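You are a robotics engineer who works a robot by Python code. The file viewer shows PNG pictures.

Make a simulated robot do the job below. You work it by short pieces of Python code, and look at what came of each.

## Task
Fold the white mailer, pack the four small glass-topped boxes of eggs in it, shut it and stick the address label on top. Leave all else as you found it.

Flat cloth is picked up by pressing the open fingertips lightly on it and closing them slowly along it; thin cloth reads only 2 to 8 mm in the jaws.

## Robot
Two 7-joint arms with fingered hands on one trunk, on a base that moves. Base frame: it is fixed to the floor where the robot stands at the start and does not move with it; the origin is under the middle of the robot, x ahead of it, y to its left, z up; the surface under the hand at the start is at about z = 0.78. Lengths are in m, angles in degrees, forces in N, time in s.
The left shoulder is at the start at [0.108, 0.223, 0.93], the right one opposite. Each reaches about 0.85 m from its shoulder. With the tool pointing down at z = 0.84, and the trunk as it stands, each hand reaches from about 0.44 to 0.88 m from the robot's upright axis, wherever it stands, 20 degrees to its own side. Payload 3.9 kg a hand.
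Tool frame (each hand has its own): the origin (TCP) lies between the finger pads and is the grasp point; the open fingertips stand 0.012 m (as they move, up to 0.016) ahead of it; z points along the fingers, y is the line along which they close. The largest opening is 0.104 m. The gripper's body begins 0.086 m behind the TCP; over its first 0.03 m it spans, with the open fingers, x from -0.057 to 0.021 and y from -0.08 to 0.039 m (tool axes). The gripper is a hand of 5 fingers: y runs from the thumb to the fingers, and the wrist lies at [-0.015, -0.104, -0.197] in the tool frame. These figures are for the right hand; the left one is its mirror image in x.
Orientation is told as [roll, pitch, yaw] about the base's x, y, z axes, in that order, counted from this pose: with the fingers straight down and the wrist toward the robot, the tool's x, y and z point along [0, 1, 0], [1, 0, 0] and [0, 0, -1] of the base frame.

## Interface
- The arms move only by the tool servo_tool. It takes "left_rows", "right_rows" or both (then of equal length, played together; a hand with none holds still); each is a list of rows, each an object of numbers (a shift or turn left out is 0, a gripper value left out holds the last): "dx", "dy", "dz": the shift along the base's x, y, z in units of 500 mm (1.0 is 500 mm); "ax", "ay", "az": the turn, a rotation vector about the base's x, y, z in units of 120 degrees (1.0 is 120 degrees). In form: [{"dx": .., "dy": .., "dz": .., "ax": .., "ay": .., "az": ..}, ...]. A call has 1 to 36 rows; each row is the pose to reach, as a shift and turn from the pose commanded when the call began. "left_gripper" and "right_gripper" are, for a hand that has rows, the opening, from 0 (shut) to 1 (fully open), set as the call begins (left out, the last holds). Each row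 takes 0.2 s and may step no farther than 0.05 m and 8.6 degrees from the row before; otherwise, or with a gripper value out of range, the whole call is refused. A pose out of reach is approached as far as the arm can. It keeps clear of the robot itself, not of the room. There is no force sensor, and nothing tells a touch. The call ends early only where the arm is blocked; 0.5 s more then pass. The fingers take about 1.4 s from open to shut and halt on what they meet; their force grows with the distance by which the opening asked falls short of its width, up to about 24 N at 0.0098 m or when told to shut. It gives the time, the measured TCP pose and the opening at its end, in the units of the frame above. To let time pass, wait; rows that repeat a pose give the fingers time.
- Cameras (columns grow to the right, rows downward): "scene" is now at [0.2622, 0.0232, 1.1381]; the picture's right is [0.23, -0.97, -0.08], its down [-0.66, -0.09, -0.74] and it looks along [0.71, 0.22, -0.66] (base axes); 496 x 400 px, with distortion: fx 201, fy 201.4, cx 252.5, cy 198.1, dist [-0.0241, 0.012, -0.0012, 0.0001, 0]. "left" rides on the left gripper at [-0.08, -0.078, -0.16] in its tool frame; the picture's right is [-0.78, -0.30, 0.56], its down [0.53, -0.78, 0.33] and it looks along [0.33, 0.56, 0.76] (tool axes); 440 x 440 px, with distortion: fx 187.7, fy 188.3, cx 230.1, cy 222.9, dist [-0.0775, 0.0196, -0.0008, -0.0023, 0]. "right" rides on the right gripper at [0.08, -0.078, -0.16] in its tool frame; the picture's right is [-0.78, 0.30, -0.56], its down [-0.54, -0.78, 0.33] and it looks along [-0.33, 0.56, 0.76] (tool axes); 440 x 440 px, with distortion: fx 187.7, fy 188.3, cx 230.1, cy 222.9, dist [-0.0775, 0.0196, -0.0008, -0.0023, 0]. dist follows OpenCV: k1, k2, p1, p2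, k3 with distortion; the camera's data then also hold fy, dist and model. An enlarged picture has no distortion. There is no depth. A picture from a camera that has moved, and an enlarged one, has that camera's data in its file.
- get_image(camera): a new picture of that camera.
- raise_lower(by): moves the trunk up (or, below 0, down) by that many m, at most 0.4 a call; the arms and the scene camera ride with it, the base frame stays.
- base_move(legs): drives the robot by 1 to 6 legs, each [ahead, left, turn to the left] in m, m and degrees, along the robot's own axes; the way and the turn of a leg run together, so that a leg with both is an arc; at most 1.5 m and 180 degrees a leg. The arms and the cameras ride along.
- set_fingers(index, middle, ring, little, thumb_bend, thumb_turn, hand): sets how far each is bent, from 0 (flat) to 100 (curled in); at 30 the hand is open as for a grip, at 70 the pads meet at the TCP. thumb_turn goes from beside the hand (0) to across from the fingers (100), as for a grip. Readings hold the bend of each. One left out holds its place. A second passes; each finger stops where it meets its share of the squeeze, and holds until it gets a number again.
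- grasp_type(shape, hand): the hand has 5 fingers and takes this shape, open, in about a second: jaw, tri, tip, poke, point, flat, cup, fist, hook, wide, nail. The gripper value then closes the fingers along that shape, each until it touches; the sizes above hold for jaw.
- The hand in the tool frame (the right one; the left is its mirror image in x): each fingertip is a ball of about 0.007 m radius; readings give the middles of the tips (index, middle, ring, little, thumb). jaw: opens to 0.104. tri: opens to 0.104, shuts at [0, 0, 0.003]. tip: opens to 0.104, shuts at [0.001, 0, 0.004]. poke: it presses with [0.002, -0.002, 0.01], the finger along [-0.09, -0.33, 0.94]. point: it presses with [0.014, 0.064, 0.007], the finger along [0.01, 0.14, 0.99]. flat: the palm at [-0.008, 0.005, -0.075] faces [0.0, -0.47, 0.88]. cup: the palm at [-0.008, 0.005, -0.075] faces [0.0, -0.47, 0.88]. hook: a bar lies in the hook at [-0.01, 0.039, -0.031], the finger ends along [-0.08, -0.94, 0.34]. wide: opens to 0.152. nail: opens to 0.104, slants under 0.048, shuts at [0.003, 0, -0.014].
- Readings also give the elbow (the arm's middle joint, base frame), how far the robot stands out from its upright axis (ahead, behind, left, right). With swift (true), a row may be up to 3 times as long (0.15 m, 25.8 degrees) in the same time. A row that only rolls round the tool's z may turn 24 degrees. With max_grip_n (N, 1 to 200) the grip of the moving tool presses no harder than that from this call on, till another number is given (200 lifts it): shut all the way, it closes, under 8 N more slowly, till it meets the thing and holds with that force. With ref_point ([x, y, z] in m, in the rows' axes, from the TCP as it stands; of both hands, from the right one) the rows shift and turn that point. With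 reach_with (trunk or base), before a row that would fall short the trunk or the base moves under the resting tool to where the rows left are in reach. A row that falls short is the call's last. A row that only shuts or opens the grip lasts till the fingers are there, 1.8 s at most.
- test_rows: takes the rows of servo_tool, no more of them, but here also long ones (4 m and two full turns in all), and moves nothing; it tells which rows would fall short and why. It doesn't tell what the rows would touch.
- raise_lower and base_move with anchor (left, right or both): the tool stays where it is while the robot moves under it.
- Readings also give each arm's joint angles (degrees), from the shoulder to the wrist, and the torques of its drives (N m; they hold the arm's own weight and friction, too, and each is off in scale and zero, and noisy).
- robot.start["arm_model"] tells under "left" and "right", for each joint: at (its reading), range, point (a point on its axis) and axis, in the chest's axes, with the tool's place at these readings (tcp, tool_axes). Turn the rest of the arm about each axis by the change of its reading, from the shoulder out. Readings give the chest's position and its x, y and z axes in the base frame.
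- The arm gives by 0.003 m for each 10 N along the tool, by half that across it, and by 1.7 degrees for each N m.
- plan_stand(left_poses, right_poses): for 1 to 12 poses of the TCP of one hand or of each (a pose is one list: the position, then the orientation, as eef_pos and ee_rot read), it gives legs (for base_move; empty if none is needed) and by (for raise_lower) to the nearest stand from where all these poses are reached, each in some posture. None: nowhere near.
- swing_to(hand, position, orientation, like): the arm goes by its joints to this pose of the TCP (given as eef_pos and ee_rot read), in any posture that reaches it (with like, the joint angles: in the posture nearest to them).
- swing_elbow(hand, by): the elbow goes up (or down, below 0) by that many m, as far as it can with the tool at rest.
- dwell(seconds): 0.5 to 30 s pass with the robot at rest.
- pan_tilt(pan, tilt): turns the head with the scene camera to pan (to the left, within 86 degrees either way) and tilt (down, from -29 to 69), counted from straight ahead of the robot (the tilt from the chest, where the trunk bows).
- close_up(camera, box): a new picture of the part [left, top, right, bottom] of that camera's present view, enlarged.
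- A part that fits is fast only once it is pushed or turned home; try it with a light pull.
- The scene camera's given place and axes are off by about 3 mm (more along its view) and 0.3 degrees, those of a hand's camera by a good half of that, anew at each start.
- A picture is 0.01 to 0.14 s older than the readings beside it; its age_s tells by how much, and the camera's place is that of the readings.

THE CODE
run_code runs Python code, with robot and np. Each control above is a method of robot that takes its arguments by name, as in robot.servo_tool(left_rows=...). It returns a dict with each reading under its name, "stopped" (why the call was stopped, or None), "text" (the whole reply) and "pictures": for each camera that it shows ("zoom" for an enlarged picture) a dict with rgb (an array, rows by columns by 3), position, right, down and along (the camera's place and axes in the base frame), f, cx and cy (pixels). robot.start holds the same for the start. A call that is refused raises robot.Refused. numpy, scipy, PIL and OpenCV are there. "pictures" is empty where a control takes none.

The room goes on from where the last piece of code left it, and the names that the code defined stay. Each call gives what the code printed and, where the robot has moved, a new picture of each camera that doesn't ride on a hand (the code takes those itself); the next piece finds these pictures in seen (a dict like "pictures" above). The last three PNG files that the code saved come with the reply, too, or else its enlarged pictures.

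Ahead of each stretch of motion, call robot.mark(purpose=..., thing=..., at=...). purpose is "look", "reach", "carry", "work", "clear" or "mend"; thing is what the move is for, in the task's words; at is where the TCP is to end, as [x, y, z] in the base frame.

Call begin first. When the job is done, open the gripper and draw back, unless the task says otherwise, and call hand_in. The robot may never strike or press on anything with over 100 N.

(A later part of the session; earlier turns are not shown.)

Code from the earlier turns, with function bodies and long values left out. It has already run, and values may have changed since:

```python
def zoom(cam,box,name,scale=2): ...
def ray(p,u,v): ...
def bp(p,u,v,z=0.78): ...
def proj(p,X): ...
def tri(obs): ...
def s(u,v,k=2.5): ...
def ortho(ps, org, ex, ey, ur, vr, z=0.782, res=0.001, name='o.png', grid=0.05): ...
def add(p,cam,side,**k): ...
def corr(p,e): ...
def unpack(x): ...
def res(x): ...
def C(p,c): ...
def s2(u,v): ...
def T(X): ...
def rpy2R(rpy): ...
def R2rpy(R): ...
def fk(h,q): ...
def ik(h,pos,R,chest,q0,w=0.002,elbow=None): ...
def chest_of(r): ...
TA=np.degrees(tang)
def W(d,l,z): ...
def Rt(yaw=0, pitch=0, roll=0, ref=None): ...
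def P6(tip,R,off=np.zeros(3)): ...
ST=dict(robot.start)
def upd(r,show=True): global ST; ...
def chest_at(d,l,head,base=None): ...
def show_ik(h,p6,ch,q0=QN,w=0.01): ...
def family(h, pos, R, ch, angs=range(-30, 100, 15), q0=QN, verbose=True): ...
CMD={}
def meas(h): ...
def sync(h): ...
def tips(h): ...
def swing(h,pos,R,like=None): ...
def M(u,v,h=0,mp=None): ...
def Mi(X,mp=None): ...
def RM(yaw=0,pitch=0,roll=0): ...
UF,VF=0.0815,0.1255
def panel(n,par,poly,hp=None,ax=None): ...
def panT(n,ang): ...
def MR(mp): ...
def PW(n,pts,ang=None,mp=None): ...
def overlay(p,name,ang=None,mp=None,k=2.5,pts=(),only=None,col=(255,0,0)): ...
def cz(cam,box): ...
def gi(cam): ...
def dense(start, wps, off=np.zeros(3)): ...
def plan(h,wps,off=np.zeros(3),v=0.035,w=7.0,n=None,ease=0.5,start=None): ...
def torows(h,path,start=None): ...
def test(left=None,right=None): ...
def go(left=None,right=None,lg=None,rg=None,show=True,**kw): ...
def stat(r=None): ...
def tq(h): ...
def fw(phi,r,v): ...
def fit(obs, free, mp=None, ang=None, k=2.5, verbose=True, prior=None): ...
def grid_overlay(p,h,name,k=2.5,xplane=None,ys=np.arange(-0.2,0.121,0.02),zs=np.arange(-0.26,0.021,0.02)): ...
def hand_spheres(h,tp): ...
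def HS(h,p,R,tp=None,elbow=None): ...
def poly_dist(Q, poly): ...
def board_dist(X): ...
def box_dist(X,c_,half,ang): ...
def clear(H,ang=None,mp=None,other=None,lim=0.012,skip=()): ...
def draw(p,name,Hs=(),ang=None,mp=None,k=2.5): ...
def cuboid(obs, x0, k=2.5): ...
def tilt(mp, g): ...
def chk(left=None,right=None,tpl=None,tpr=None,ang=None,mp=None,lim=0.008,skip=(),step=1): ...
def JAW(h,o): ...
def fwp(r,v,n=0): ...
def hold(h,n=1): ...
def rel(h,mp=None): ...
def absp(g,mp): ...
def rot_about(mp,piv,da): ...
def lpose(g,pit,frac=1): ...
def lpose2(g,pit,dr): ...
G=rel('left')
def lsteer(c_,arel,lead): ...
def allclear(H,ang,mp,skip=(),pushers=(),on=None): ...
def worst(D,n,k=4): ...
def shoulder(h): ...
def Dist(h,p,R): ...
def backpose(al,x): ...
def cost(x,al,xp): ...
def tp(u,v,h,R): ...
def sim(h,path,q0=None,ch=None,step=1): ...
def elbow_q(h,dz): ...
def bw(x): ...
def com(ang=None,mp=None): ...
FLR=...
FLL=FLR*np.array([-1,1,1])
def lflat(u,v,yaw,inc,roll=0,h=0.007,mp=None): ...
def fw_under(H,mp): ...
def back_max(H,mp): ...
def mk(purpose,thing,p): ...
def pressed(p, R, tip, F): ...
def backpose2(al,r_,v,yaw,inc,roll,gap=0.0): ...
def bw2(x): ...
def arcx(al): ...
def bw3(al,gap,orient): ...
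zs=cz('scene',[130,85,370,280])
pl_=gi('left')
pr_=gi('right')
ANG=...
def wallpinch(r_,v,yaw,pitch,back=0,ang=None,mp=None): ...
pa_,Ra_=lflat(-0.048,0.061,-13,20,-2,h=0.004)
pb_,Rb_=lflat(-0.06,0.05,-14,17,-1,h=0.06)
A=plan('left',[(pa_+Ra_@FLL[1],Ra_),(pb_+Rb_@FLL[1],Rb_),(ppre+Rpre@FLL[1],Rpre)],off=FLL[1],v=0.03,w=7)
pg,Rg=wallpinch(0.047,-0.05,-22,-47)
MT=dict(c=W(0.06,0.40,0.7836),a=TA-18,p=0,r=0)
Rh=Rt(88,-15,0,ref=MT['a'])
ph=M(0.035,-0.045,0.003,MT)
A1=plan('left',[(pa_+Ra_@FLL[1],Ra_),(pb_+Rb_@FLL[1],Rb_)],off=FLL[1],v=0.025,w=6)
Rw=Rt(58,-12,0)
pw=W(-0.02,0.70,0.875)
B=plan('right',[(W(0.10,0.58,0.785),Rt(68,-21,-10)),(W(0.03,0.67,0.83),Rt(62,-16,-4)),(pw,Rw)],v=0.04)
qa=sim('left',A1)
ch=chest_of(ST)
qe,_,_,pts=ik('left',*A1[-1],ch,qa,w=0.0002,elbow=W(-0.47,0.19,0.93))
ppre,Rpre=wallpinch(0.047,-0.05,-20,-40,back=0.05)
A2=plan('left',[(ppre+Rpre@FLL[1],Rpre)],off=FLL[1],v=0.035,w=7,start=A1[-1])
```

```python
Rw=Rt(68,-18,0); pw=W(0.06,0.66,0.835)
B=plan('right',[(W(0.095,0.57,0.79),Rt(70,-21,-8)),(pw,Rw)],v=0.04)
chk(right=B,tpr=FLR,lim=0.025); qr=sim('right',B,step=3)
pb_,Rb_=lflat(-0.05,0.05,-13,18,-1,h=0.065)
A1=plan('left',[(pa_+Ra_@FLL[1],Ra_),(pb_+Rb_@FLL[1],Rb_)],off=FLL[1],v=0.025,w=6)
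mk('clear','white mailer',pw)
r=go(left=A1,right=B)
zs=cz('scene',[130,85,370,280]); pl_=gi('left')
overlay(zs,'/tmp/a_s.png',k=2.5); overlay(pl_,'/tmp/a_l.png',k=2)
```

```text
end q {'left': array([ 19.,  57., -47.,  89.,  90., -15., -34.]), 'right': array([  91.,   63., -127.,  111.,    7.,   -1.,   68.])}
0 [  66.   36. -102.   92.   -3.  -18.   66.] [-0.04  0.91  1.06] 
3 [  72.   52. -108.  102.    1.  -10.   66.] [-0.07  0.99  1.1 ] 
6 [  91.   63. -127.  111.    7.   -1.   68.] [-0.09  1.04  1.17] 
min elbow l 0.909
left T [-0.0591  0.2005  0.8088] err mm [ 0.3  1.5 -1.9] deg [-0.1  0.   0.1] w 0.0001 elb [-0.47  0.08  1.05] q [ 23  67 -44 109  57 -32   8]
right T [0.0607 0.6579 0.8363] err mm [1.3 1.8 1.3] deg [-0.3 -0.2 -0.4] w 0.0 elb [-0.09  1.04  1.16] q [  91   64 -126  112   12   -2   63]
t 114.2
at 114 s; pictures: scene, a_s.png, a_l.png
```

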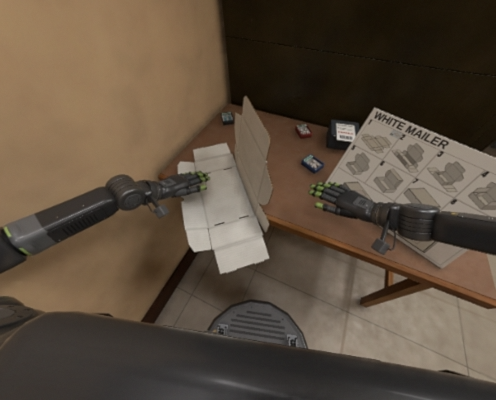

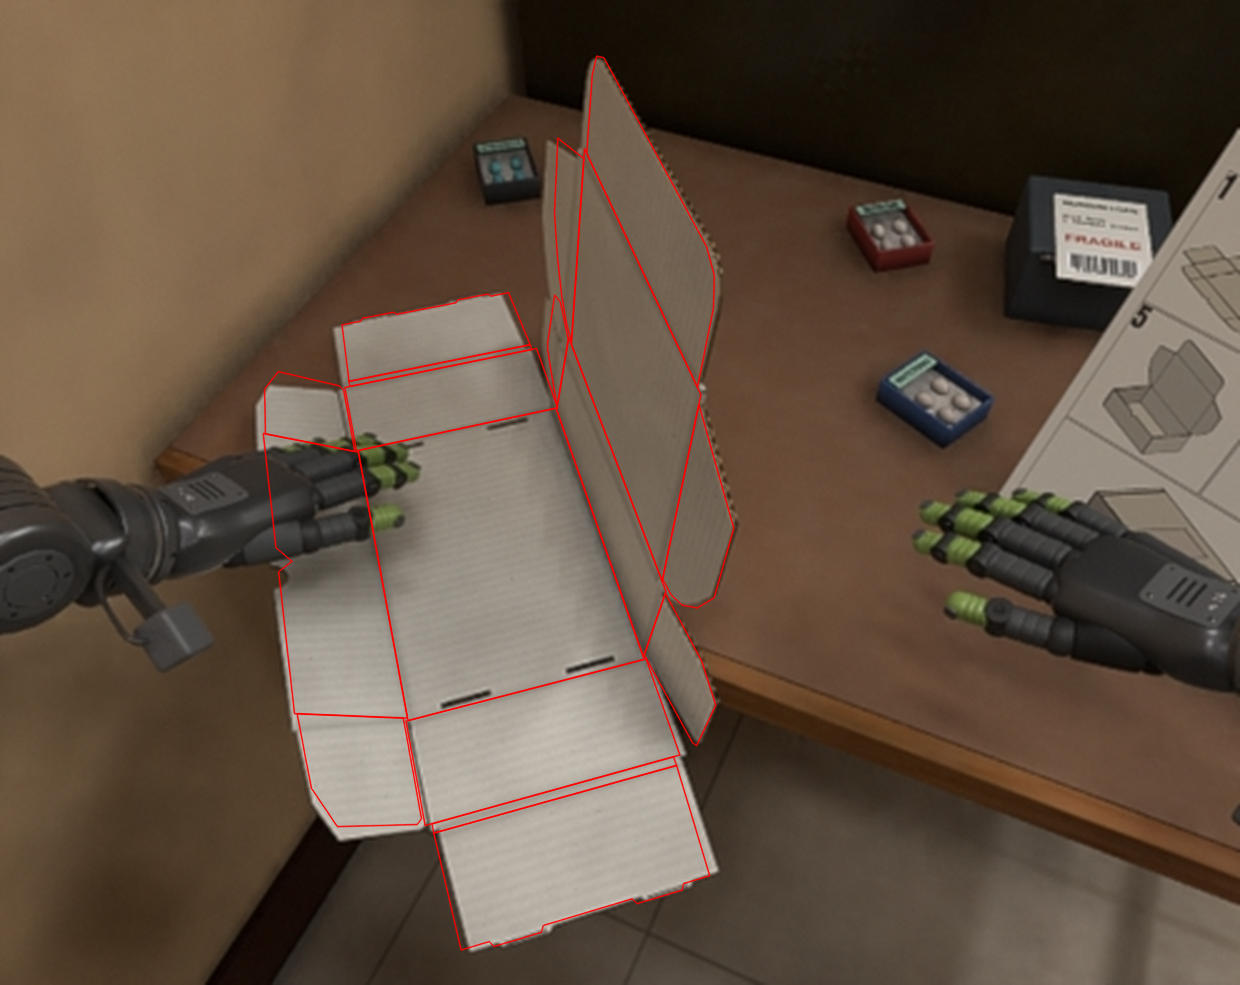

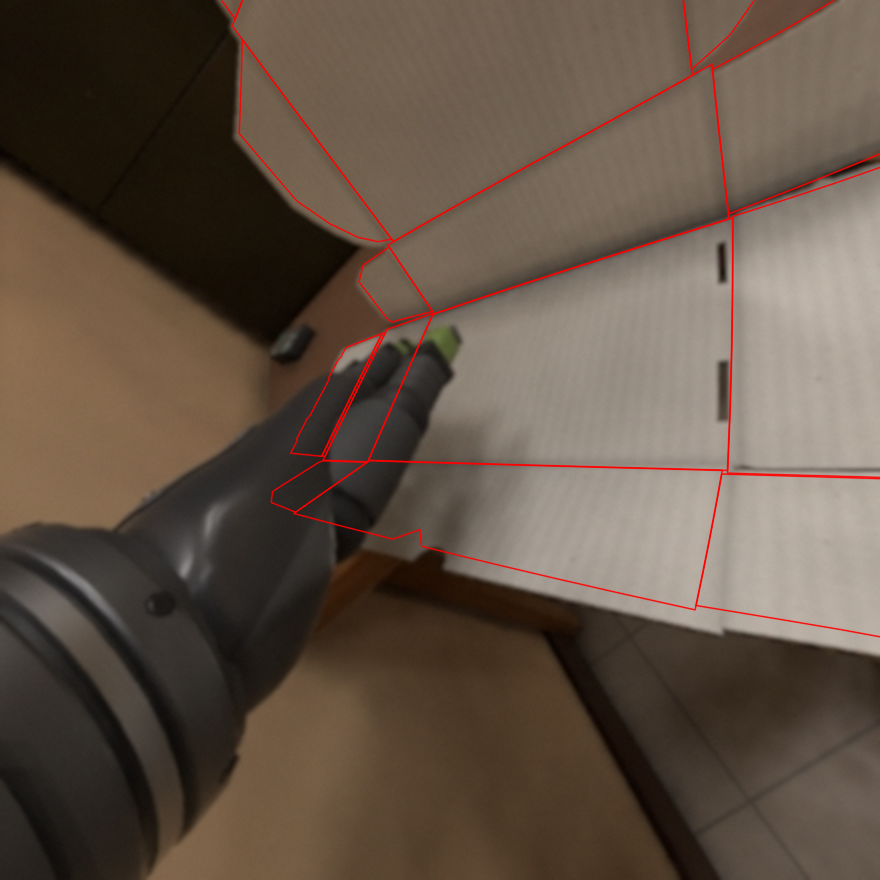

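```python
MP,ANG=fit([(zs,'inR',(-0.0755,-0.2805),(469,948)),(zs,'inR',(0.0755,-0.2805),(716,871)),(zs,'inL',(0.0755,0.2805),(502,293)),(zs,'inL',(-0.0755,0.2805),(334,328)),(zs,'feR',(-0.1383,-0.2),(339,838)),(zs,'feL',(-0.1383,0.2),(270,387)),
 (pl_,'front',(-0.1561,-0.1236),(722,632),2),(pl_,'floor',(-0.0815,-0.1255),(733,468),2)],['x','y','a','front'])
mk('reach','white mailer (front wall)',wallpinch(0.052,-0.05,-22,-55)[0])
r=upd(robot.base_move(legs=[[-0.08,0,0]]),False); print(r['stopped'],ST['robot x, y, heading']); sync('left'); sync('right'); stat()
ch=chest_of(ST)
ppre,Rpre=wallpinch(0.052,-0.05,-22,-55,back=0.05)
A2=plan('left',[(ppre,Rpre)],v=0.035,w=7); sim('left',A2)
for i,(p,R) in enumerate(A2): print(i,clear(HS('left',p,R,FLL),lim=0.012))
print(clear(HS('left',ppre,Rpre,JAW('left',1)),lim=0.03))
pg,Rg=wallpinch(0.052,-0.05,-22,-55); print(clear(HS('left',pg,Rg,JAW('left',0.5)),lim=0.015),clear(HS('left',pg,Rg,JAW('left',0.03)),lim=0.006))
family('left',pg,Rg,ch,angs=range(10,80,15),q0=np.array([-10,40,5,100,100,-40,-60.]));
```

```text
{'x': 464.7, 'y': 333.8, 'a': -64.6, 'front': 23.8} res [ 0.9  1.7  0.7  0.5 -0.9  0.3 -0.3  0.2  0.4  0.3 -0.6 -0.9 -2.4  0.5  1.9 -1. ] centreT [0.032  0.2814 0.7836] rel -47.9
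None [-0.1365, 0.1555, 0.1]
left T [-0.1415  0.2238  0.8093] err mm [0. 0. 0.] deg [0. 0. 0.] w 0.0001 elb [-0.55  0.1   1.05] q [ 23  67 -44 109  57 -32   8]
right T [-0.0211  0.68    0.8372] err mm [0. 0. 0.] deg [0. 0. 0.] w 0.0 elb [-0.17  1.06  1.17] q [  91   64 -126  112   12   -2   63]
0 [ 22.  67. -44. 108.  59. -27.   6.] [-0.57  0.1   1.05] 
1 [ 21.  70. -46. 107.  65. -16.  -0.] [-0.57  0.1   1.06] 
2 [ 13.  69. -40. 105.  90.  -9. -29.] [-0.59  0.11  1.06] 
3 [ -2.  57. -16. 102. 108. -19. -58.] [-0.61  0.14  1.  ] 
4 [ -6.  47.  -5.  98. 116. -28. -74.] [-0.62  0.18  0.95] 
5 [ -6.  39.   2.  94. 122. -36. -85.] [-0.61  0.21  0.93] 
6 [ -5.  34.   6.  89. 127. -44. -94.] [-0.6   0.23  0.91] 
7 [ -4.  31.   8.  87. 129. -48. -98.] [-0.6   0.24  0.9 ] 
min elbow l 0.102
0 {}
1 {}
2 {}
3 {}
4 {}
5 {}
6 {}
7 {}
{}
{} {'front:indexT': 0, 'front:middleT': -3, 'front:ring': 5, 'front:ringT': -4, 'front:littleT': -2, 'front:thumb': 6, 'front:thumbT': 0}
  10 [  6.  13.  20.  79. 105. -61. -94.] err 0.000 0.0 elbow [-0.52  0.32  0.86] D 0.51
  25 [  4.  19.  13.  79. 113. -55. -97.] err 0.000 0.0 elbow [-0.54  0.29  0.87] D 0.51
  40 [   3.   28.    2.   79.  128.  -47. -103.] err 0.000 0.0 elbow [-0.56  0.25  0.89] D 0.51
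  55 [   3.   37.  -10.   79.  147.  -41. -113.] err 0.000 0.0 elbow [-0.57  0.21  0.92] D 0.51
  70 [   6.   43.  -20.   79.  164.  -38. -124.] err 0.000 0.0 elbow [-0.57  0.19  0.94] D 0.51
at 116 s; pictures: scene
```

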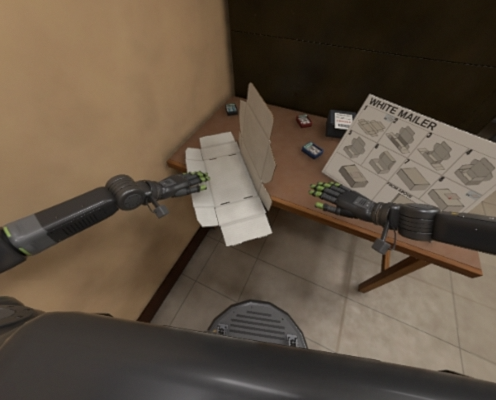

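```python
ppre,Rpre=wallpinch(0.052,-0.05,-24,-48,back=0.045); pg,Rg=wallpinch(0.052,-0.05,-26,-48)
A2=plan('left',[(ppre,Rpre)],v=0.035,w=7); q=sim('left',A2,step=3)
A3=plan('left',[(pg,Rg)],v=0.025,start=A2[-1]); q=sim('left',A3,q0=q)
print(clear(HS('left',pg,Rg,JAW('left',0.03)),lim=0.006))
MT=dict(c=W(0.06,0.40,0.7836),a=TA-19,p=0,r=0)
pe,Re=wallpinch(0.052,-0.05,-19,-44,mp=MT); print(T(pg),T(pe))
A4=plan('left',[(pe,Re)],v=0.022,start=A3[-1]); q=sim('left',A4,q0=q)
```

```text
0 [ 23.  67. -44. 107.  60. -27.   5.] [-0.56  0.1   1.05] 
3 [ -0.  57. -16. 100. 109. -22. -59.] [-0.6   0.14  0.99] 
6 [ -2.  39.   1.  89. 125. -42. -90.] [-0.6   0.21  0.92] 
min elbow l 0.101
0 [ -0.  37.   0.  87. 125. -43. -91.] [-0.59  0.21  0.92] 
1 [  3.  35.  -2.  83. 124. -45. -93.] [-0.57  0.22  0.91] 
2 [  5.  34.  -3.  80. 124. -45. -94.] [-0.56  0.22  0.91] 
min elbow l 0.213
{'front:indexT': -1, 'front:middleT': -4, 'front:ring': 6, 'front:ringT': -4, 'front:littleT': -3, 'front:thumb': 4, 'front:thumbT': 0}
[-0.0921  0.2188  0.8032] [-0.0789  0.4051  0.8032]
0 [  4.  34.  -4.  82. 123. -43. -94.] [-0.56  0.22  0.91] 
1 [  3.  33.  -6.  86. 121. -39. -91.] [-0.57  0.23  0.9 ] 
2 [  1.  33.  -8.  90. 119. -34. -89.] [-0.57  0.23  0.9 ] 
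3 [  0.  33. -10.  93. 116. -30. -87.] [-0.58  0.24  0.9 ] 
4 [  0.  33. -14.  96. 113. -25. -84.] [-0.58  0.24  0.9 ] 
5 [  0.  34. -18.  99. 109. -19. -80.] [-0.58  0.23  0.9 ] 
6 [  2.  35. -24. 101. 105. -12. -74.] [-0.57  0.23  0.91] 
7 [  1.  33. -25. 103.  86. -11. -57.] [-0.57  0.24  0.9 ] 
8 [ -2.  25. -20. 105.  70. -16. -49.] [-0.58  0.28  0.88] 
9 [ -3.  22. -19. 106.  65. -18. -47.] [-0.58  0.3   0.87] 
min elbow l 0.225
at 116 s; pictures: none, as the robot has not moved
```

```python
go(left=A2,show=False)
upd(robot.grasp_type(shape='jaw',hand='left'),False); upd(robot.grasp_type(shape='jaw',hand='right'),False)
A3=plan('left',[(pg,Rg)],v=0.02)
r=go(left=A3,right=hold('right',1),lg=0.3,rg=0.27)
print(Mi(tips('left')).round(3))
zs=cz('scene',[140,70,340,250]); pl_=gi('left')
overlay(zs,'/tmp/a_s.png',k=2.5); overlay(pl_,'/tmp/a_l.png',k=2)
```

```text
left T [-0.0903  0.2203  0.8012] err mm [ 1.2 -2.  -2. ] deg [ 0.3  0.3 -0.1] w 0.0353 elb [-0.56  0.21  0.92] q [  5  38  -9  81 132 -42 -98]
right T [-0.0198  0.6794  0.8364] err mm [ 1.4  0.2 -0.8] deg [0. 0. 0.] w 0.0358 elb [-0.17  1.06  1.16] q [  91   64 -126  112   12   -2   63]
t 121.0 
[[-0.108 -0.048  0.032]
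 [-0.113 -0.032  0.033]
 [-0.122 -0.018  0.035]
 [-0.135 -0.007  0.045]
 [-0.141 -0.055 -0.003]]
at 121 s; pictures: scene, a_s.png, a_l.png
```

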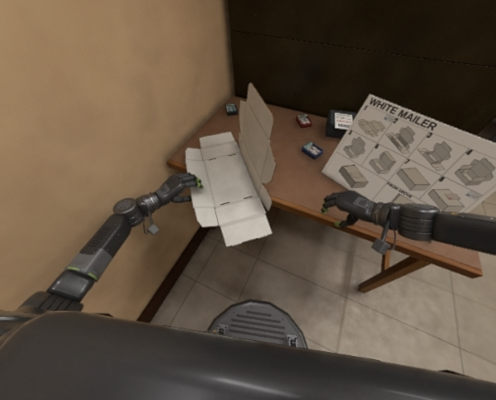

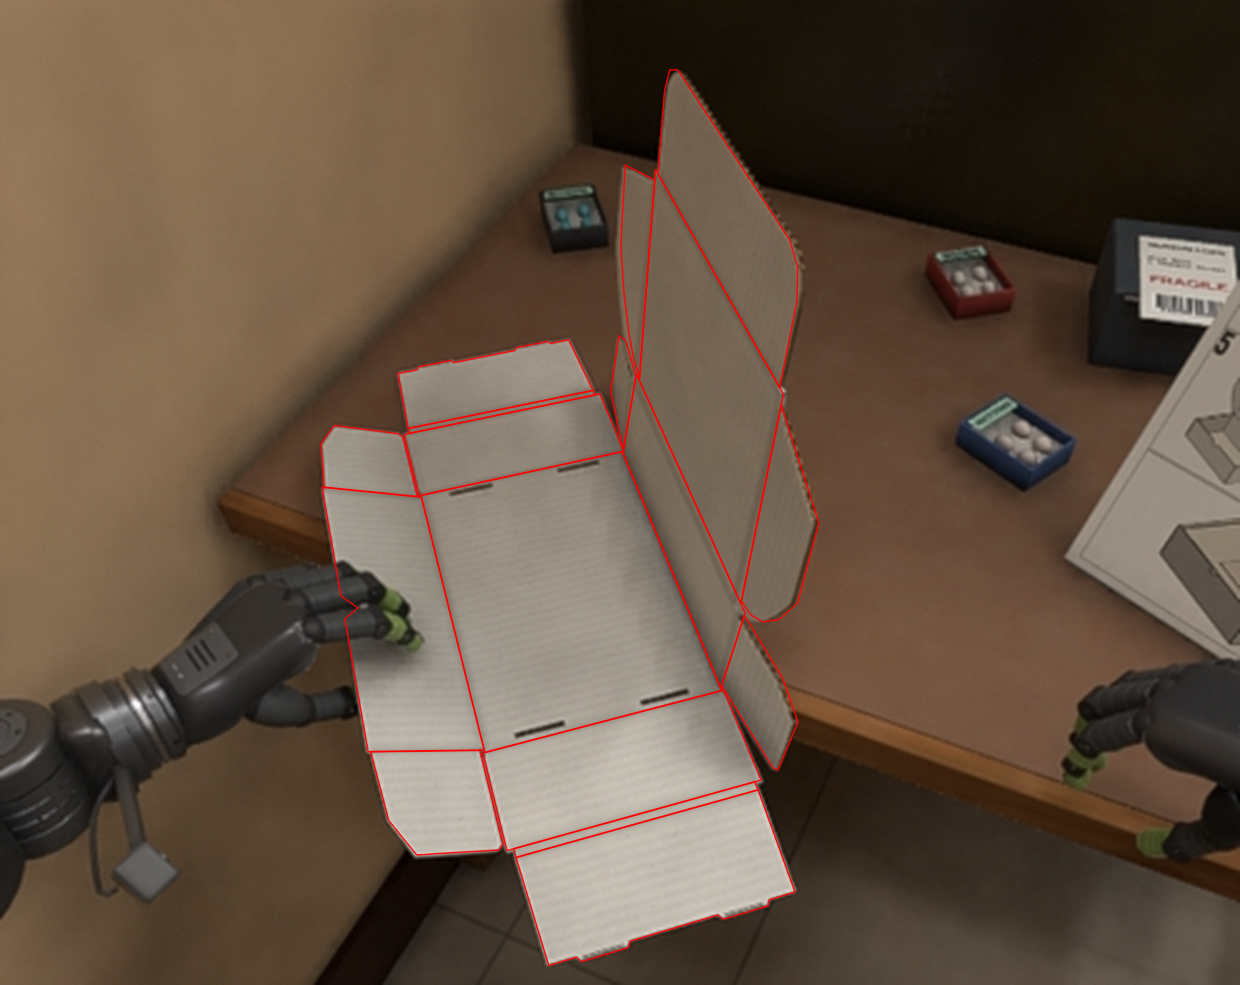

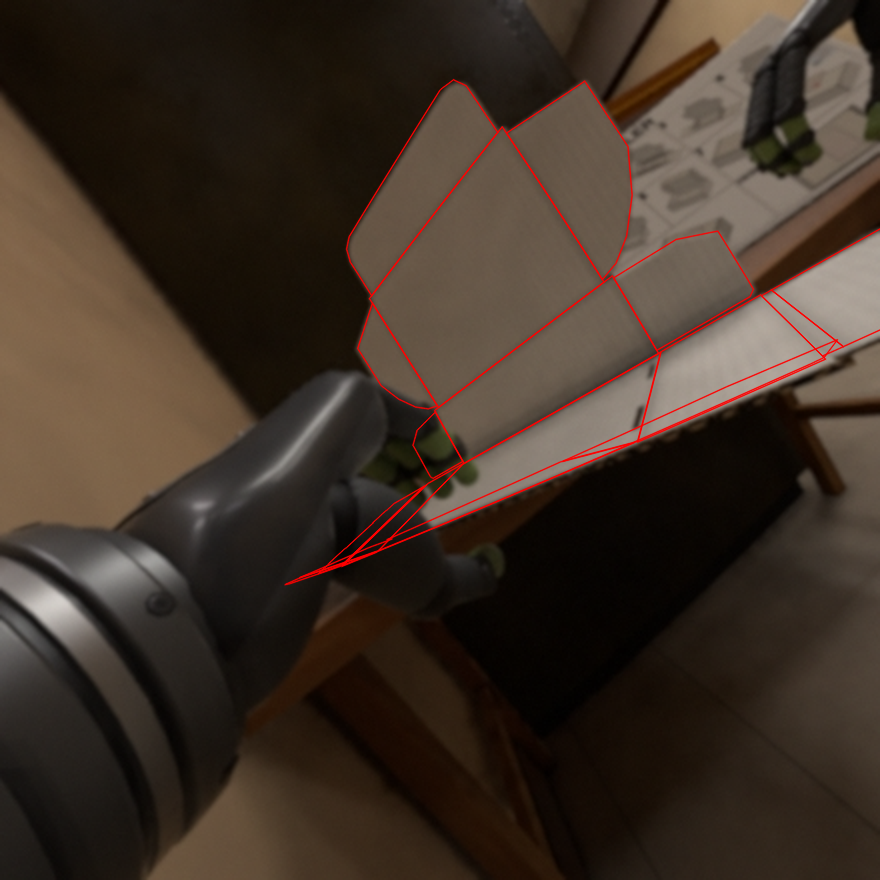

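```python
r=go(left=hold('left',1),lg=0.0,show=False); print(ST['left_grip_width'])
pe,Re=wallpinch(0.052,-0.05,-15,-45,mp=MT)
pmid=pg+(pe-pg)*0.65; Rmid=Rt(-18,-46)
mk('carry','white mailer',pe)
r=go(left=plan('left',[(pmid,Rmid)],v=0.022))
zs=cz('scene',[140,70,340,250]); pl_=gi('left')
overlay(zs,'/tmp/a_s.png',k=2.5,only=[]); overlay(pl_,'/tmp/a_l.png',k=2,only=[])
```

```text
0.0014
left T [-0.0832  0.3381  0.8047] err mm [0.8 1.6 1.5] deg [-0.  -1.1  0.4] w 0.0012 elb [-0.58  0.23  0.91] q [  0  36 -23 102 118  -8 -87]
right T [-0.0202  0.6799  0.8365] err mm [ 0.9 -0.1 -0.7] deg [0. 0. 0.] w 0.0262 elb [-0.17  1.06  1.16] q [  91   64 -126  112   12   -2   63]
t 125.0
at 125 s; pictures: scene, a_s.png, a_l.png
```

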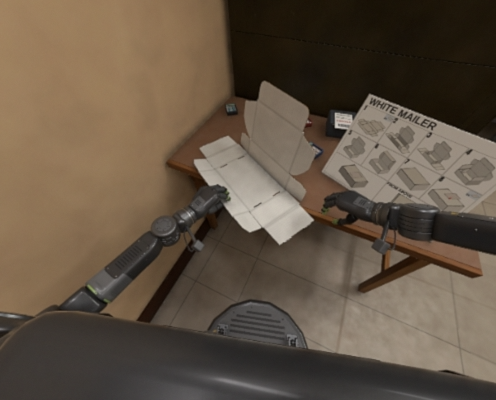

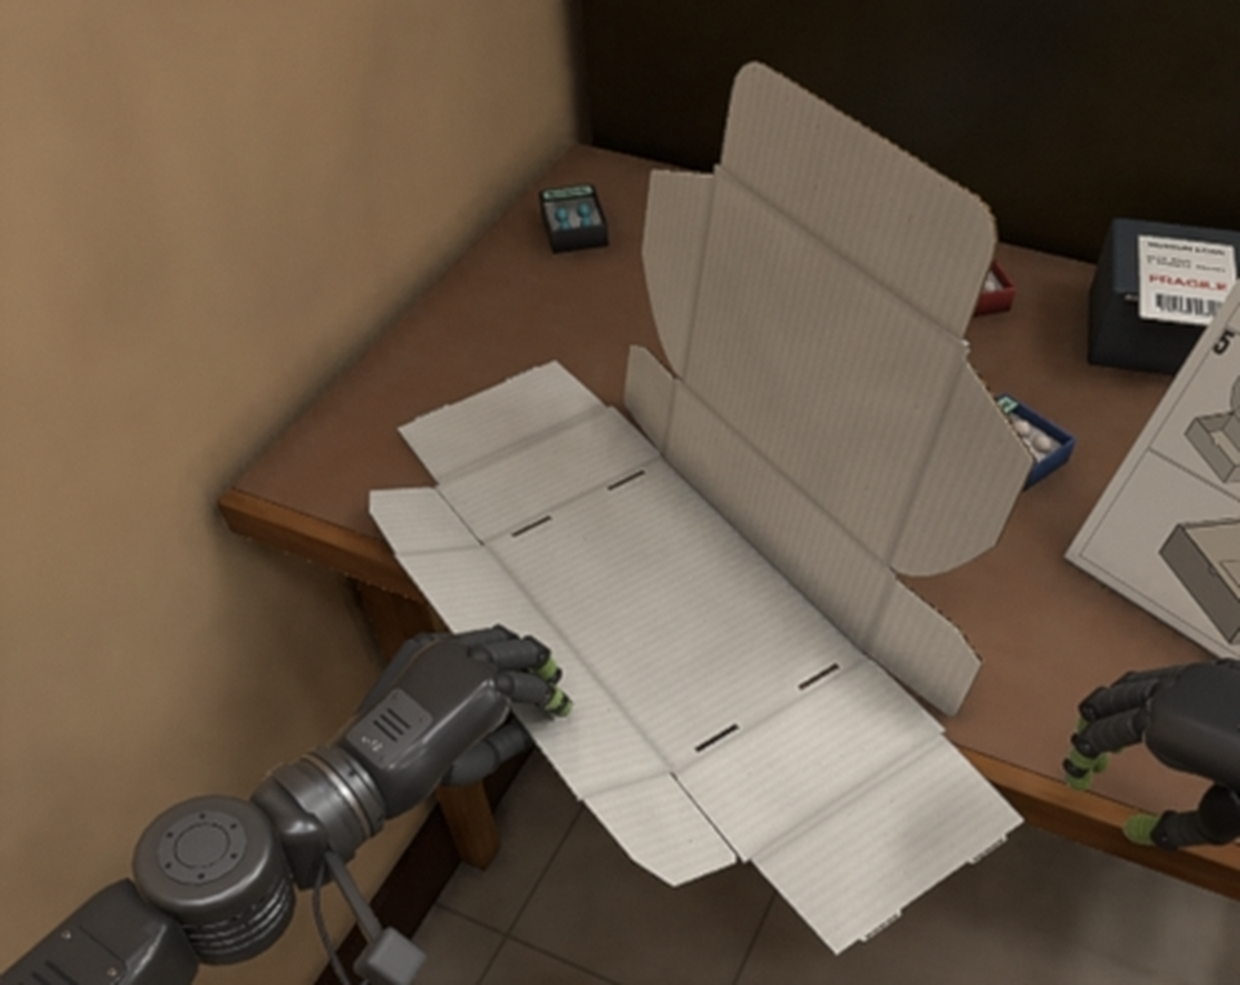

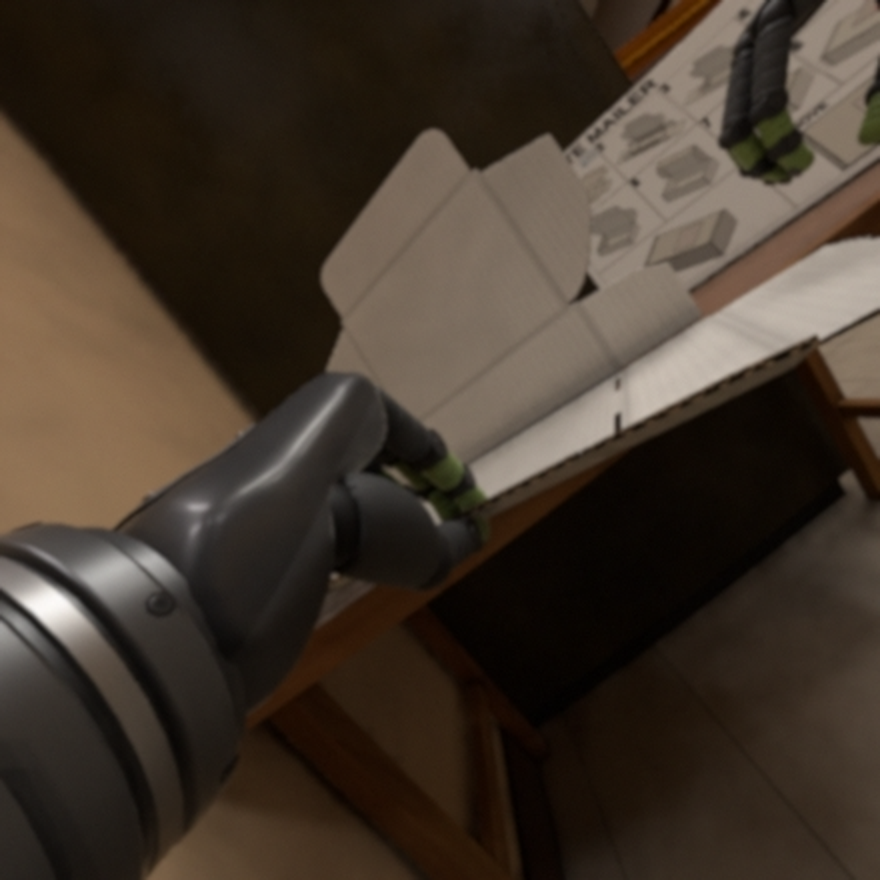

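```python
MP,ANG=fit([(zs,'inR',(-0.0755,-0.2805),(837,952)),(zs,'inR',(0.0755,-0.2805),(1021,821)),(zs,'inL',(0.0755,0.2805),(555,361)),(zs,'inL',(-0.0755,0.2805),(398,429)),(zs,'feR',(-0.1383,-0.2),(674,884)),(zs,'feL',(-0.1383,0.2),(370,491)),
 (zs,'floor',(-0.0815,-0.1255),(672,772)),(zs,'floor',(-0.0815,0.1255),(484,543)),(zs,'lid',(0.3158,0.1155),(716,166)),(zs,'lid',(0.3158,-0.1155),(967,343)),(zs,'back',(0.1565,-0.1236),(895,570)),(zs,'back',(0.1565,0.1236),(674,377)),(zs,'beR',(0.1383,-0.2),(979,660)),(zs,'beL',(0.1383,0.2),(631,347))],
 ['x','y','a','front','back','lid','beR','beL'],mp={**MT,'a':TA-25})
overlay(zs,'/tmp/a_s.png',k=2.5)
print(Mi(meas('left')[0]))
```

```text
{'x': 463.7, 'y': 255.2, 'a': -46.9, 'front': 24.9, 'back': 79.6, 'lid': 0.0, 'beR': -8.8, 'beL': -9.5} res [-0.4  0.4  0.7 -0.5 -0.4 -0.3 -0.5 -0.4 -0.1  0.  -0.4 -0.2  0.6  0.2 -0.6 -0.3 -0.5 -1.5  0.4  0.4  0.   1.4  0.3 -0.8  0.7  0.9 -0.2 -1.6] centreT [0.0538 0.357  0.7836] rel -30.1
[-0.1279 -0.0523  0.0211]
at 125 s; pictures: a_s.png
```

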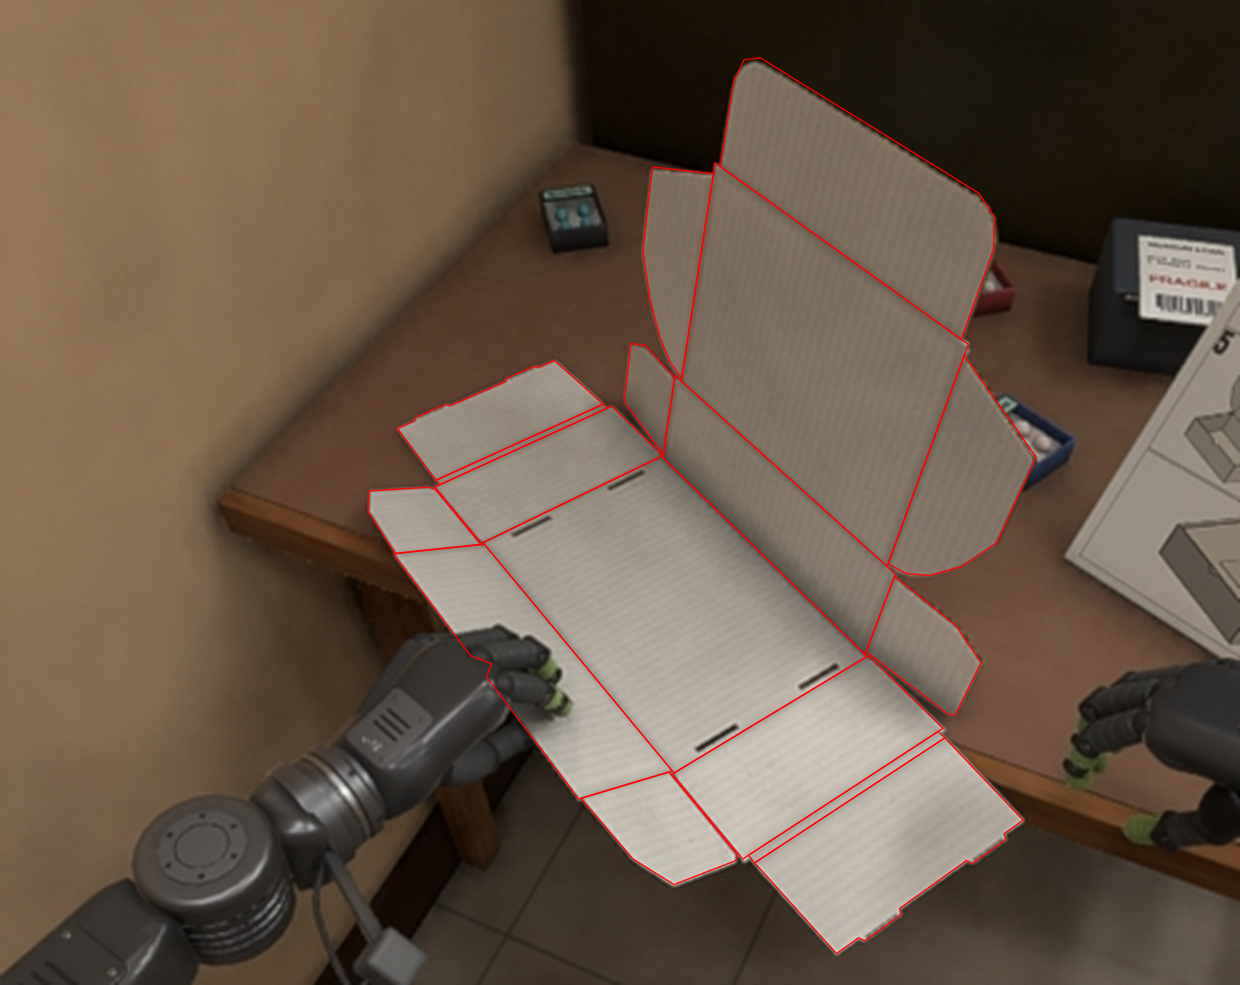

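```python
pe=W(-0.076,0.402,0.8035); Re=Rt(-8,-45)
A4=plan('left',[(pe,Re)],v=0.022); sim('left',A4)
r=go(left=A4)
zs=cz('scene',[150,70,350,250])
MP=dict(c=W(0.06,0.40,0.7836),a=TA-20,p=0,r=0)
overlay(zs,'/tmp/a_s.png',k=2.5)
```

```text
0 [  2.  39. -30. 103. 118.  -2. -85.] [-0.58  0.21  0.92] 
1 [  6.  40. -38. 105. 123.   9. -89.] [-0.56  0.2   0.92] 
2 [  8.  38. -44. 107. 127.  18. -94.] [-0.55  0.21  0.92] 
3 [  8.  37. -46. 108. 128.  22. -96.] [-0.55  0.22  0.91] 
min elbow l 0.205
left T [-0.0739  0.3986  0.8053] err mm [3.  2.7 1.8] deg [ 0.2 -0.7 -0. ] w 0.0018 elb [-0.54  0.21  0.92] q [  9  38 -48 108 126  24 -92]
right T [-0.0201  0.6798  0.8366] err mm [ 1.  -0.1 -0.6] deg [0. 0. 0.] w 0.0262 elb [-0.17  1.06  1.16] q [  91   64 -126  112   12   -2   63]
t 126.3
at 126 s; pictures: scene, a_s.png
```

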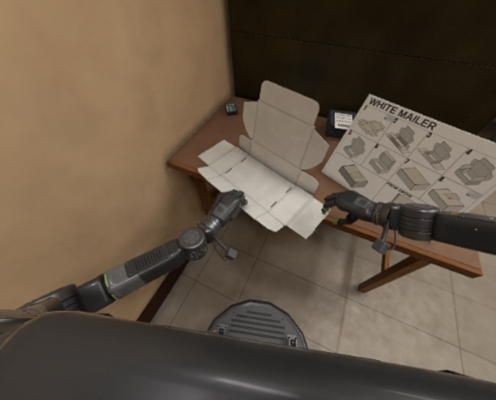

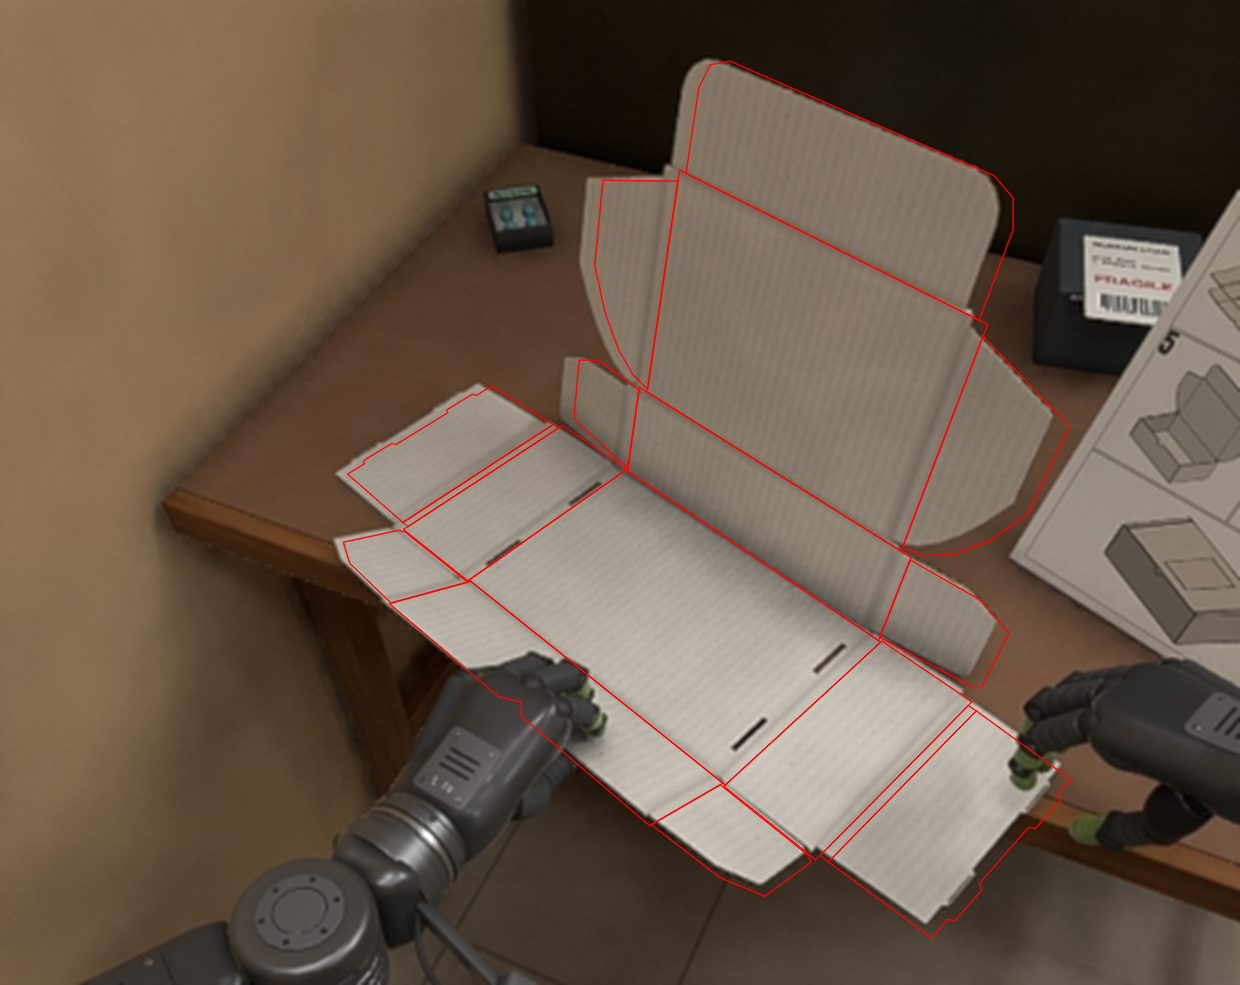

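```python
MP,ANG=fit([(zs,'inR',(-0.0755,-0.2805),(926,921)),(zs,'inL',(0.0755,0.2805),(480,383)),(zs,'inL',(-0.0755,0.2805),(336,473)),(zs,'feR',(-0.1383,-0.2),(760,884)),(zs,'feL',(-0.1383,0.2),(334,540)),
 (zs,'floor',(-0.0815,-0.1255),(721,780)),(zs,'lid',(0.3158,0.1155),(666,166)),(zs,'lid',(0.3158,-0.1155),(971,311)),(zs,'duL',(0.286,0.1806),(588,178)),(zs,'duR',(0.286,-0.1806),(1052,412)),(zs,'beR',(0.1383,-0.2),(996,620)),(zs,'beL',(0.1383,0.2),(565,357))],
 ['x','y','a','front','back','beR','beL'])
ch=chest_of(ST)
def holdpose(u,v,yaw,pitch=0,h=0.003): return M(u,v,h),RM(yaw,pitch)
ph,Rh=holdpose(0.022,-0.06,72,0)
B=plan('right',[(M(0.01,-0.15,0.045),RM(74,-6)),(M(0.022,-0.065,0.025),Rh),(ph,Rh)],v=0.035)
chk(right=B,tpr=JAW('right',0.27),lim=0.012); sim('right',B,step=2)
TH=JAW('left',1)[4]
def fpose(al,r_,v,yaw,pitch,gap=0.0):
    an={**ANG,'front':al}; R=RM(yaw,pitch); tip=PW('front',[(-UF-r_,v,-0.003-0.008-gap)],an)[0]; return tip-R@TH,R,an
HR=HS('right',ph,Rh,JAW('right',0.27),W(-0.2,0.88,1.05))
q=np.array([0,36,-23,102,118,-8,-87.])
for al,pit in((25,-50),(50,-46),(75,-42),(100,-40),(125,-40),(146,-40)):
    p,R,an=fpose(al,0.057,0.035,-6,pit); q,e,er,pts=ik('left',p,R,ch,q); H=HS('left',p,R,JAW('left',1),pts[3])
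    print(al,q.round(0),T(pts[3]).round(2),round(Dist('left',p,R),2),clear(H,an,MP,HR,lim=0.02),'R',clear(HR,an,MP,lim=0.012,skip=('floor',)).keys())
```

```text
{'x': 462.7, 'y': 219.3, 'a': -35.6, 'front': 24.9, 'back': 79.5, 'beR': -7.9, 'beL': -8.8} res [ 0.1  0.7 -0.8  0.1 -0.  -0.1  0.4  0.1 -0.3  0.1 -0.8 -1.9 -0.8 -0.6  0.5  0.9 -0.2 -0.9  1.1  0.5  0.4  0.3 -0.1 -0.4] centreT [0.0631 0.3916 0.7836] rel -18.9
7 {'R': {'floor:indexT': 8, 'floor:middleT': 8, 'floor:ringT': 12, 'floor:thumbT': 8, 'back:little': 10, 'back:littleT': 12, 'table:indexT': 11, 'table:middleT': 11, 'table:thumbT': 11}}
8 {'R': {'floor:index': 0, 'floor:indexT': -7, 'floor:middle': 0, 'floor:middleT': -7, 'floor:ring': 4, 'floor:ringT': -4, 'floor:littleT': 10, 'floor:thumb': 2, 'floor:thumbT': -8, 'back:little': 7, 'back:littleT': 9, 'table:index': 4, 'table:indexT': -5, 'table:middle': 3, 'table:middleT': -5, 'table:ring': 7, 'table:ringT': -1, 'table:thumb': 6, 'table:thumbT': -5}}
end q {'left': array([ 10.,  38., -48., 108., 127.,  24., -93.]), 'right': array([  94.,    6., -138.,   68.,   78.,  -15.,   48.])}
0 [  92.   60. -127.  111.   13.   -6.   65.] [-0.16  1.05  1.17] 
2 [  94.   45. -127.  107.   22.  -17.   70.] [-0.11  0.98  1.18] 
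4 [  97.   30. -128.   97.   35.  -23.   73.] [-0.08  0.89  1.19] 
6 [ 100.   12. -138.   80.   59.  -16.   66.] [-0.08  0.79  1.21] 
8 [  94.    6. -138.   68.   78.  -15.   48.] [-0.09  0.76  1.18] 
min elbow l 0.756
25 [ 14.  34. -24.  91. 121. -21. -86.] [-0.52  0.22  0.92] 0.47 {'front:thumb': -8, 'front:thumbT': 0} R dict_keys(['back:little', 'back:littleT', 'table:index', 'table:indexT', 'table:middle', 'table:middleT', 'table:ring', 'table:ringT', 'table:thumb', 'table:thumbT'])
50 [ 25.  43. -40.  94. 117. -11. -71.] [-0.49  0.17  0.96] 0.46 {'front:thumb': -4, 'front:thumbT': 0} R dict_keys(['back:little', 'back:littleT', 'table:index', 'table:indexT', 'table:middle', 'table:middleT', 'table:ring', 'table:ringT', 'table:thumb', 'table:thumbT'])
75 [ 31.  42. -43.  94.  85. -14. -37.] [-0.47  0.17  0.97] 0.46 {'front:thumb': 1, 'front:thumbT': 0} R dict_keys(['back:little', 'back:littleT', 'table:index', 'table:indexT', 'table:middle', 'table:middleT', 'table:ring', 'table:ringT', 'table:thumb', 'table:thumbT'])
100 [ 35.  37. -43.  90.  77. -18. -29.] [-0.44  0.18  0.96] 0.47 {'front:thumb': 6, 'front:thumbT': 0} R dict_keys(['back:little', 'back:littleT', 'table:index', 'table:indexT', 'table:middle', 'table:middleT', 'table:ring', 'table:ringT', 'table:thumb', 'table:thumbT'])
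125 [ 37.  33. -44.  85.  79. -18. -33.] [-0.42  0.19  0.96] 0.49 {'front:thumb': 10, 'front:thumbT': 0} R dict_keys(['back:little', 'back:littleT', 'table:index', 'table:indexT', 'table:middle', 'table:middleT', 'table:ring', 'table:ringT', 'table:thumb', 'table:thumbT'])
146 [ 39.  30. -44.  79.  83. -18. -40.] [-0.4   0.21  0.96] 0.51 {'front:thumb': 12, 'front:thumbT': 0} R dict_keys(['back:little', 'back:littleT', 'table:index', 'table:indexT', 'table:middle', 'table:middleT', 'table:ring', 'table:ringT', 'table:thumb', 'table:thumbT'])
at 126 s; pictures: none, as the robot has not moved
```

```python
ph,Rh=holdpose(0.018,-0.06,72,0,h=0.0005)
mk('reach','white mailer (hold its floor)',ph)
r=upd(robot.swing_elbow(hand='right',by=-0.15),False); stat()
B=plan('right',[(M(0.008,-0.15,0.045),RM(74,-6)),(M(0.018,-0.064,0.028),Rh),(ph,Rh)],v=0.03)
sim('right',B,step=2)
pL,RL=CMD['left']; p_,R_,an=fpose(25,0.057,0.035,-8,-50,gap=0.022)
A=[(pL,RL)]*2+plan('left',[(p_,R_)],n=len(B)-2)
sim('left',A,step=2)
for i in range(len(A)): print(i,clear(HS('left',*A[i],JAW('left',min(1,(i+0.5)*0.15))),lim=0.004))
```

```text
left T [-0.0739  0.3988  0.8055] err mm [2.9 2.5 2. ] deg [ 0.4 -0.8  0.1] w 0.0013 elb [-0.54  0.21  0.92] q [  9  38 -48 108 126  24 -92]
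right T [-0.0213  0.6801  0.8357] err mm [-0.2  0.  -1.5] deg [0.1 0.1 0. ] w 0.0262 elb [-0.24  1.08  1.04] q [ 29  62 -49 112  76 -29 -20]
0 [ 31.  59. -49. 111.  70. -33. -14.] [-0.23  1.07  1.03] 
2 [ 36.  46. -50. 107.  53. -46.   2.] [-0.2   1.01  0.99] 
4 [ 42.  33. -52. 100.  43. -56.  11.] [-0.18  0.94  0.97] 
6 [ 48.  22. -55.  87.  40. -60.  13.] [-0.15  0.87  0.97] 
8 [ 53.  12. -57.  71.  40. -58.  10.] [-0.15  0.81  0.98] 
9 [ 52.  11. -57.  68.  40. -56.   9.] [-0.15  0.8   0.98] 
min elbow l 0.805
0 [ 10.  38. -48. 108. 127.  24. -93.] [-0.54  0.21  0.92] 
2 [ 10.  39. -47. 107. 126.  21. -91.] [-0.54  0.21  0.92] 
4 [  9.  39. -39. 103. 122.   7. -87.] [-0.55  0.21  0.92] 
6 [  9.  36. -30.  97. 123.  -9. -90.] [-0.54  0.22  0.91] 
8 [ 12.  34. -25.  90. 127. -22. -93.] [-0.53  0.22  0.91] 
9 [ 13.  34. -24.  88. 128. -25. -94.] [-0.52  0.22  0.91] 
min elbow l 0.203
0 {'front:indexT': 1, 'front:middleT': -1, 'front:ringT': 0, 'front:littleT': 3, 'front:thumbT': 3}
1 {}
2 {}
3 {}
4 {}
5 {}
6 {}
7 {}
8 {}
9 {}
at 129 s; pictures: scene
```

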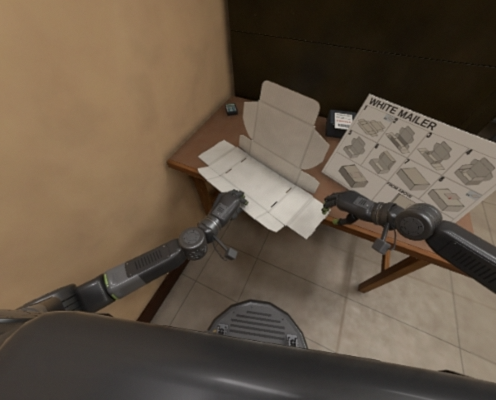

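```python
tq0=tq('right')
r=go(left=A,right=B,lg=1.0)
print(tq0,tq('right')); print(Mi(tips('right')).round(4)); print(ST['left_fingertips'])
zs=cz('scene',[150,70,350,250]); pr_=gi('right')
overlay(zs,'/tmp/a_s.png',k=2.5); overlay(pr_,'/tmp/a_r.png',k=2)
```

```text
left T [-0.0281  0.3273  0.8275] err mm [ 4.1 -1.2  1.8] deg [-0.1 -0.1 -0.1] w 0.0975 elb [-0.52  0.23  0.91] q [ 12  32 -21  88 123 -27 -91]
right T [0.0628 0.4521 0.7947] err mm [ 2.5  1.4 10.6] deg [-0.3  0.2  0. ] w 0.0297 elb [-0.14  0.8   0.98] q [ 52  11 -57  69  40 -58   9]
t 132.5 
[9.99 7.65 6.18 4.09 0.12 0.87 0.05] [ 7.82  0.54  0.43 -0.11 -0.55  0.06 -0.12]
[[ 0.0185 -0.0397  0.0079]
 [ 0.0349 -0.0435  0.0079]
 [ 0.0514 -0.0449  0.0105]
 [ 0.0682 -0.0486  0.0236]
 [ 0.0114 -0.0805  0.0091]]
[[-0.0062, 0.054, 0.0039], [0.0107, 0.0598, 0.0044], [0.0273, 0.0588, -0.0004], [0.0429, 0.0572, -0.0182], [0.0001, -0.0587, 0.002]]
at 133 s; pictures: scene, a_s.png, a_r.png
```

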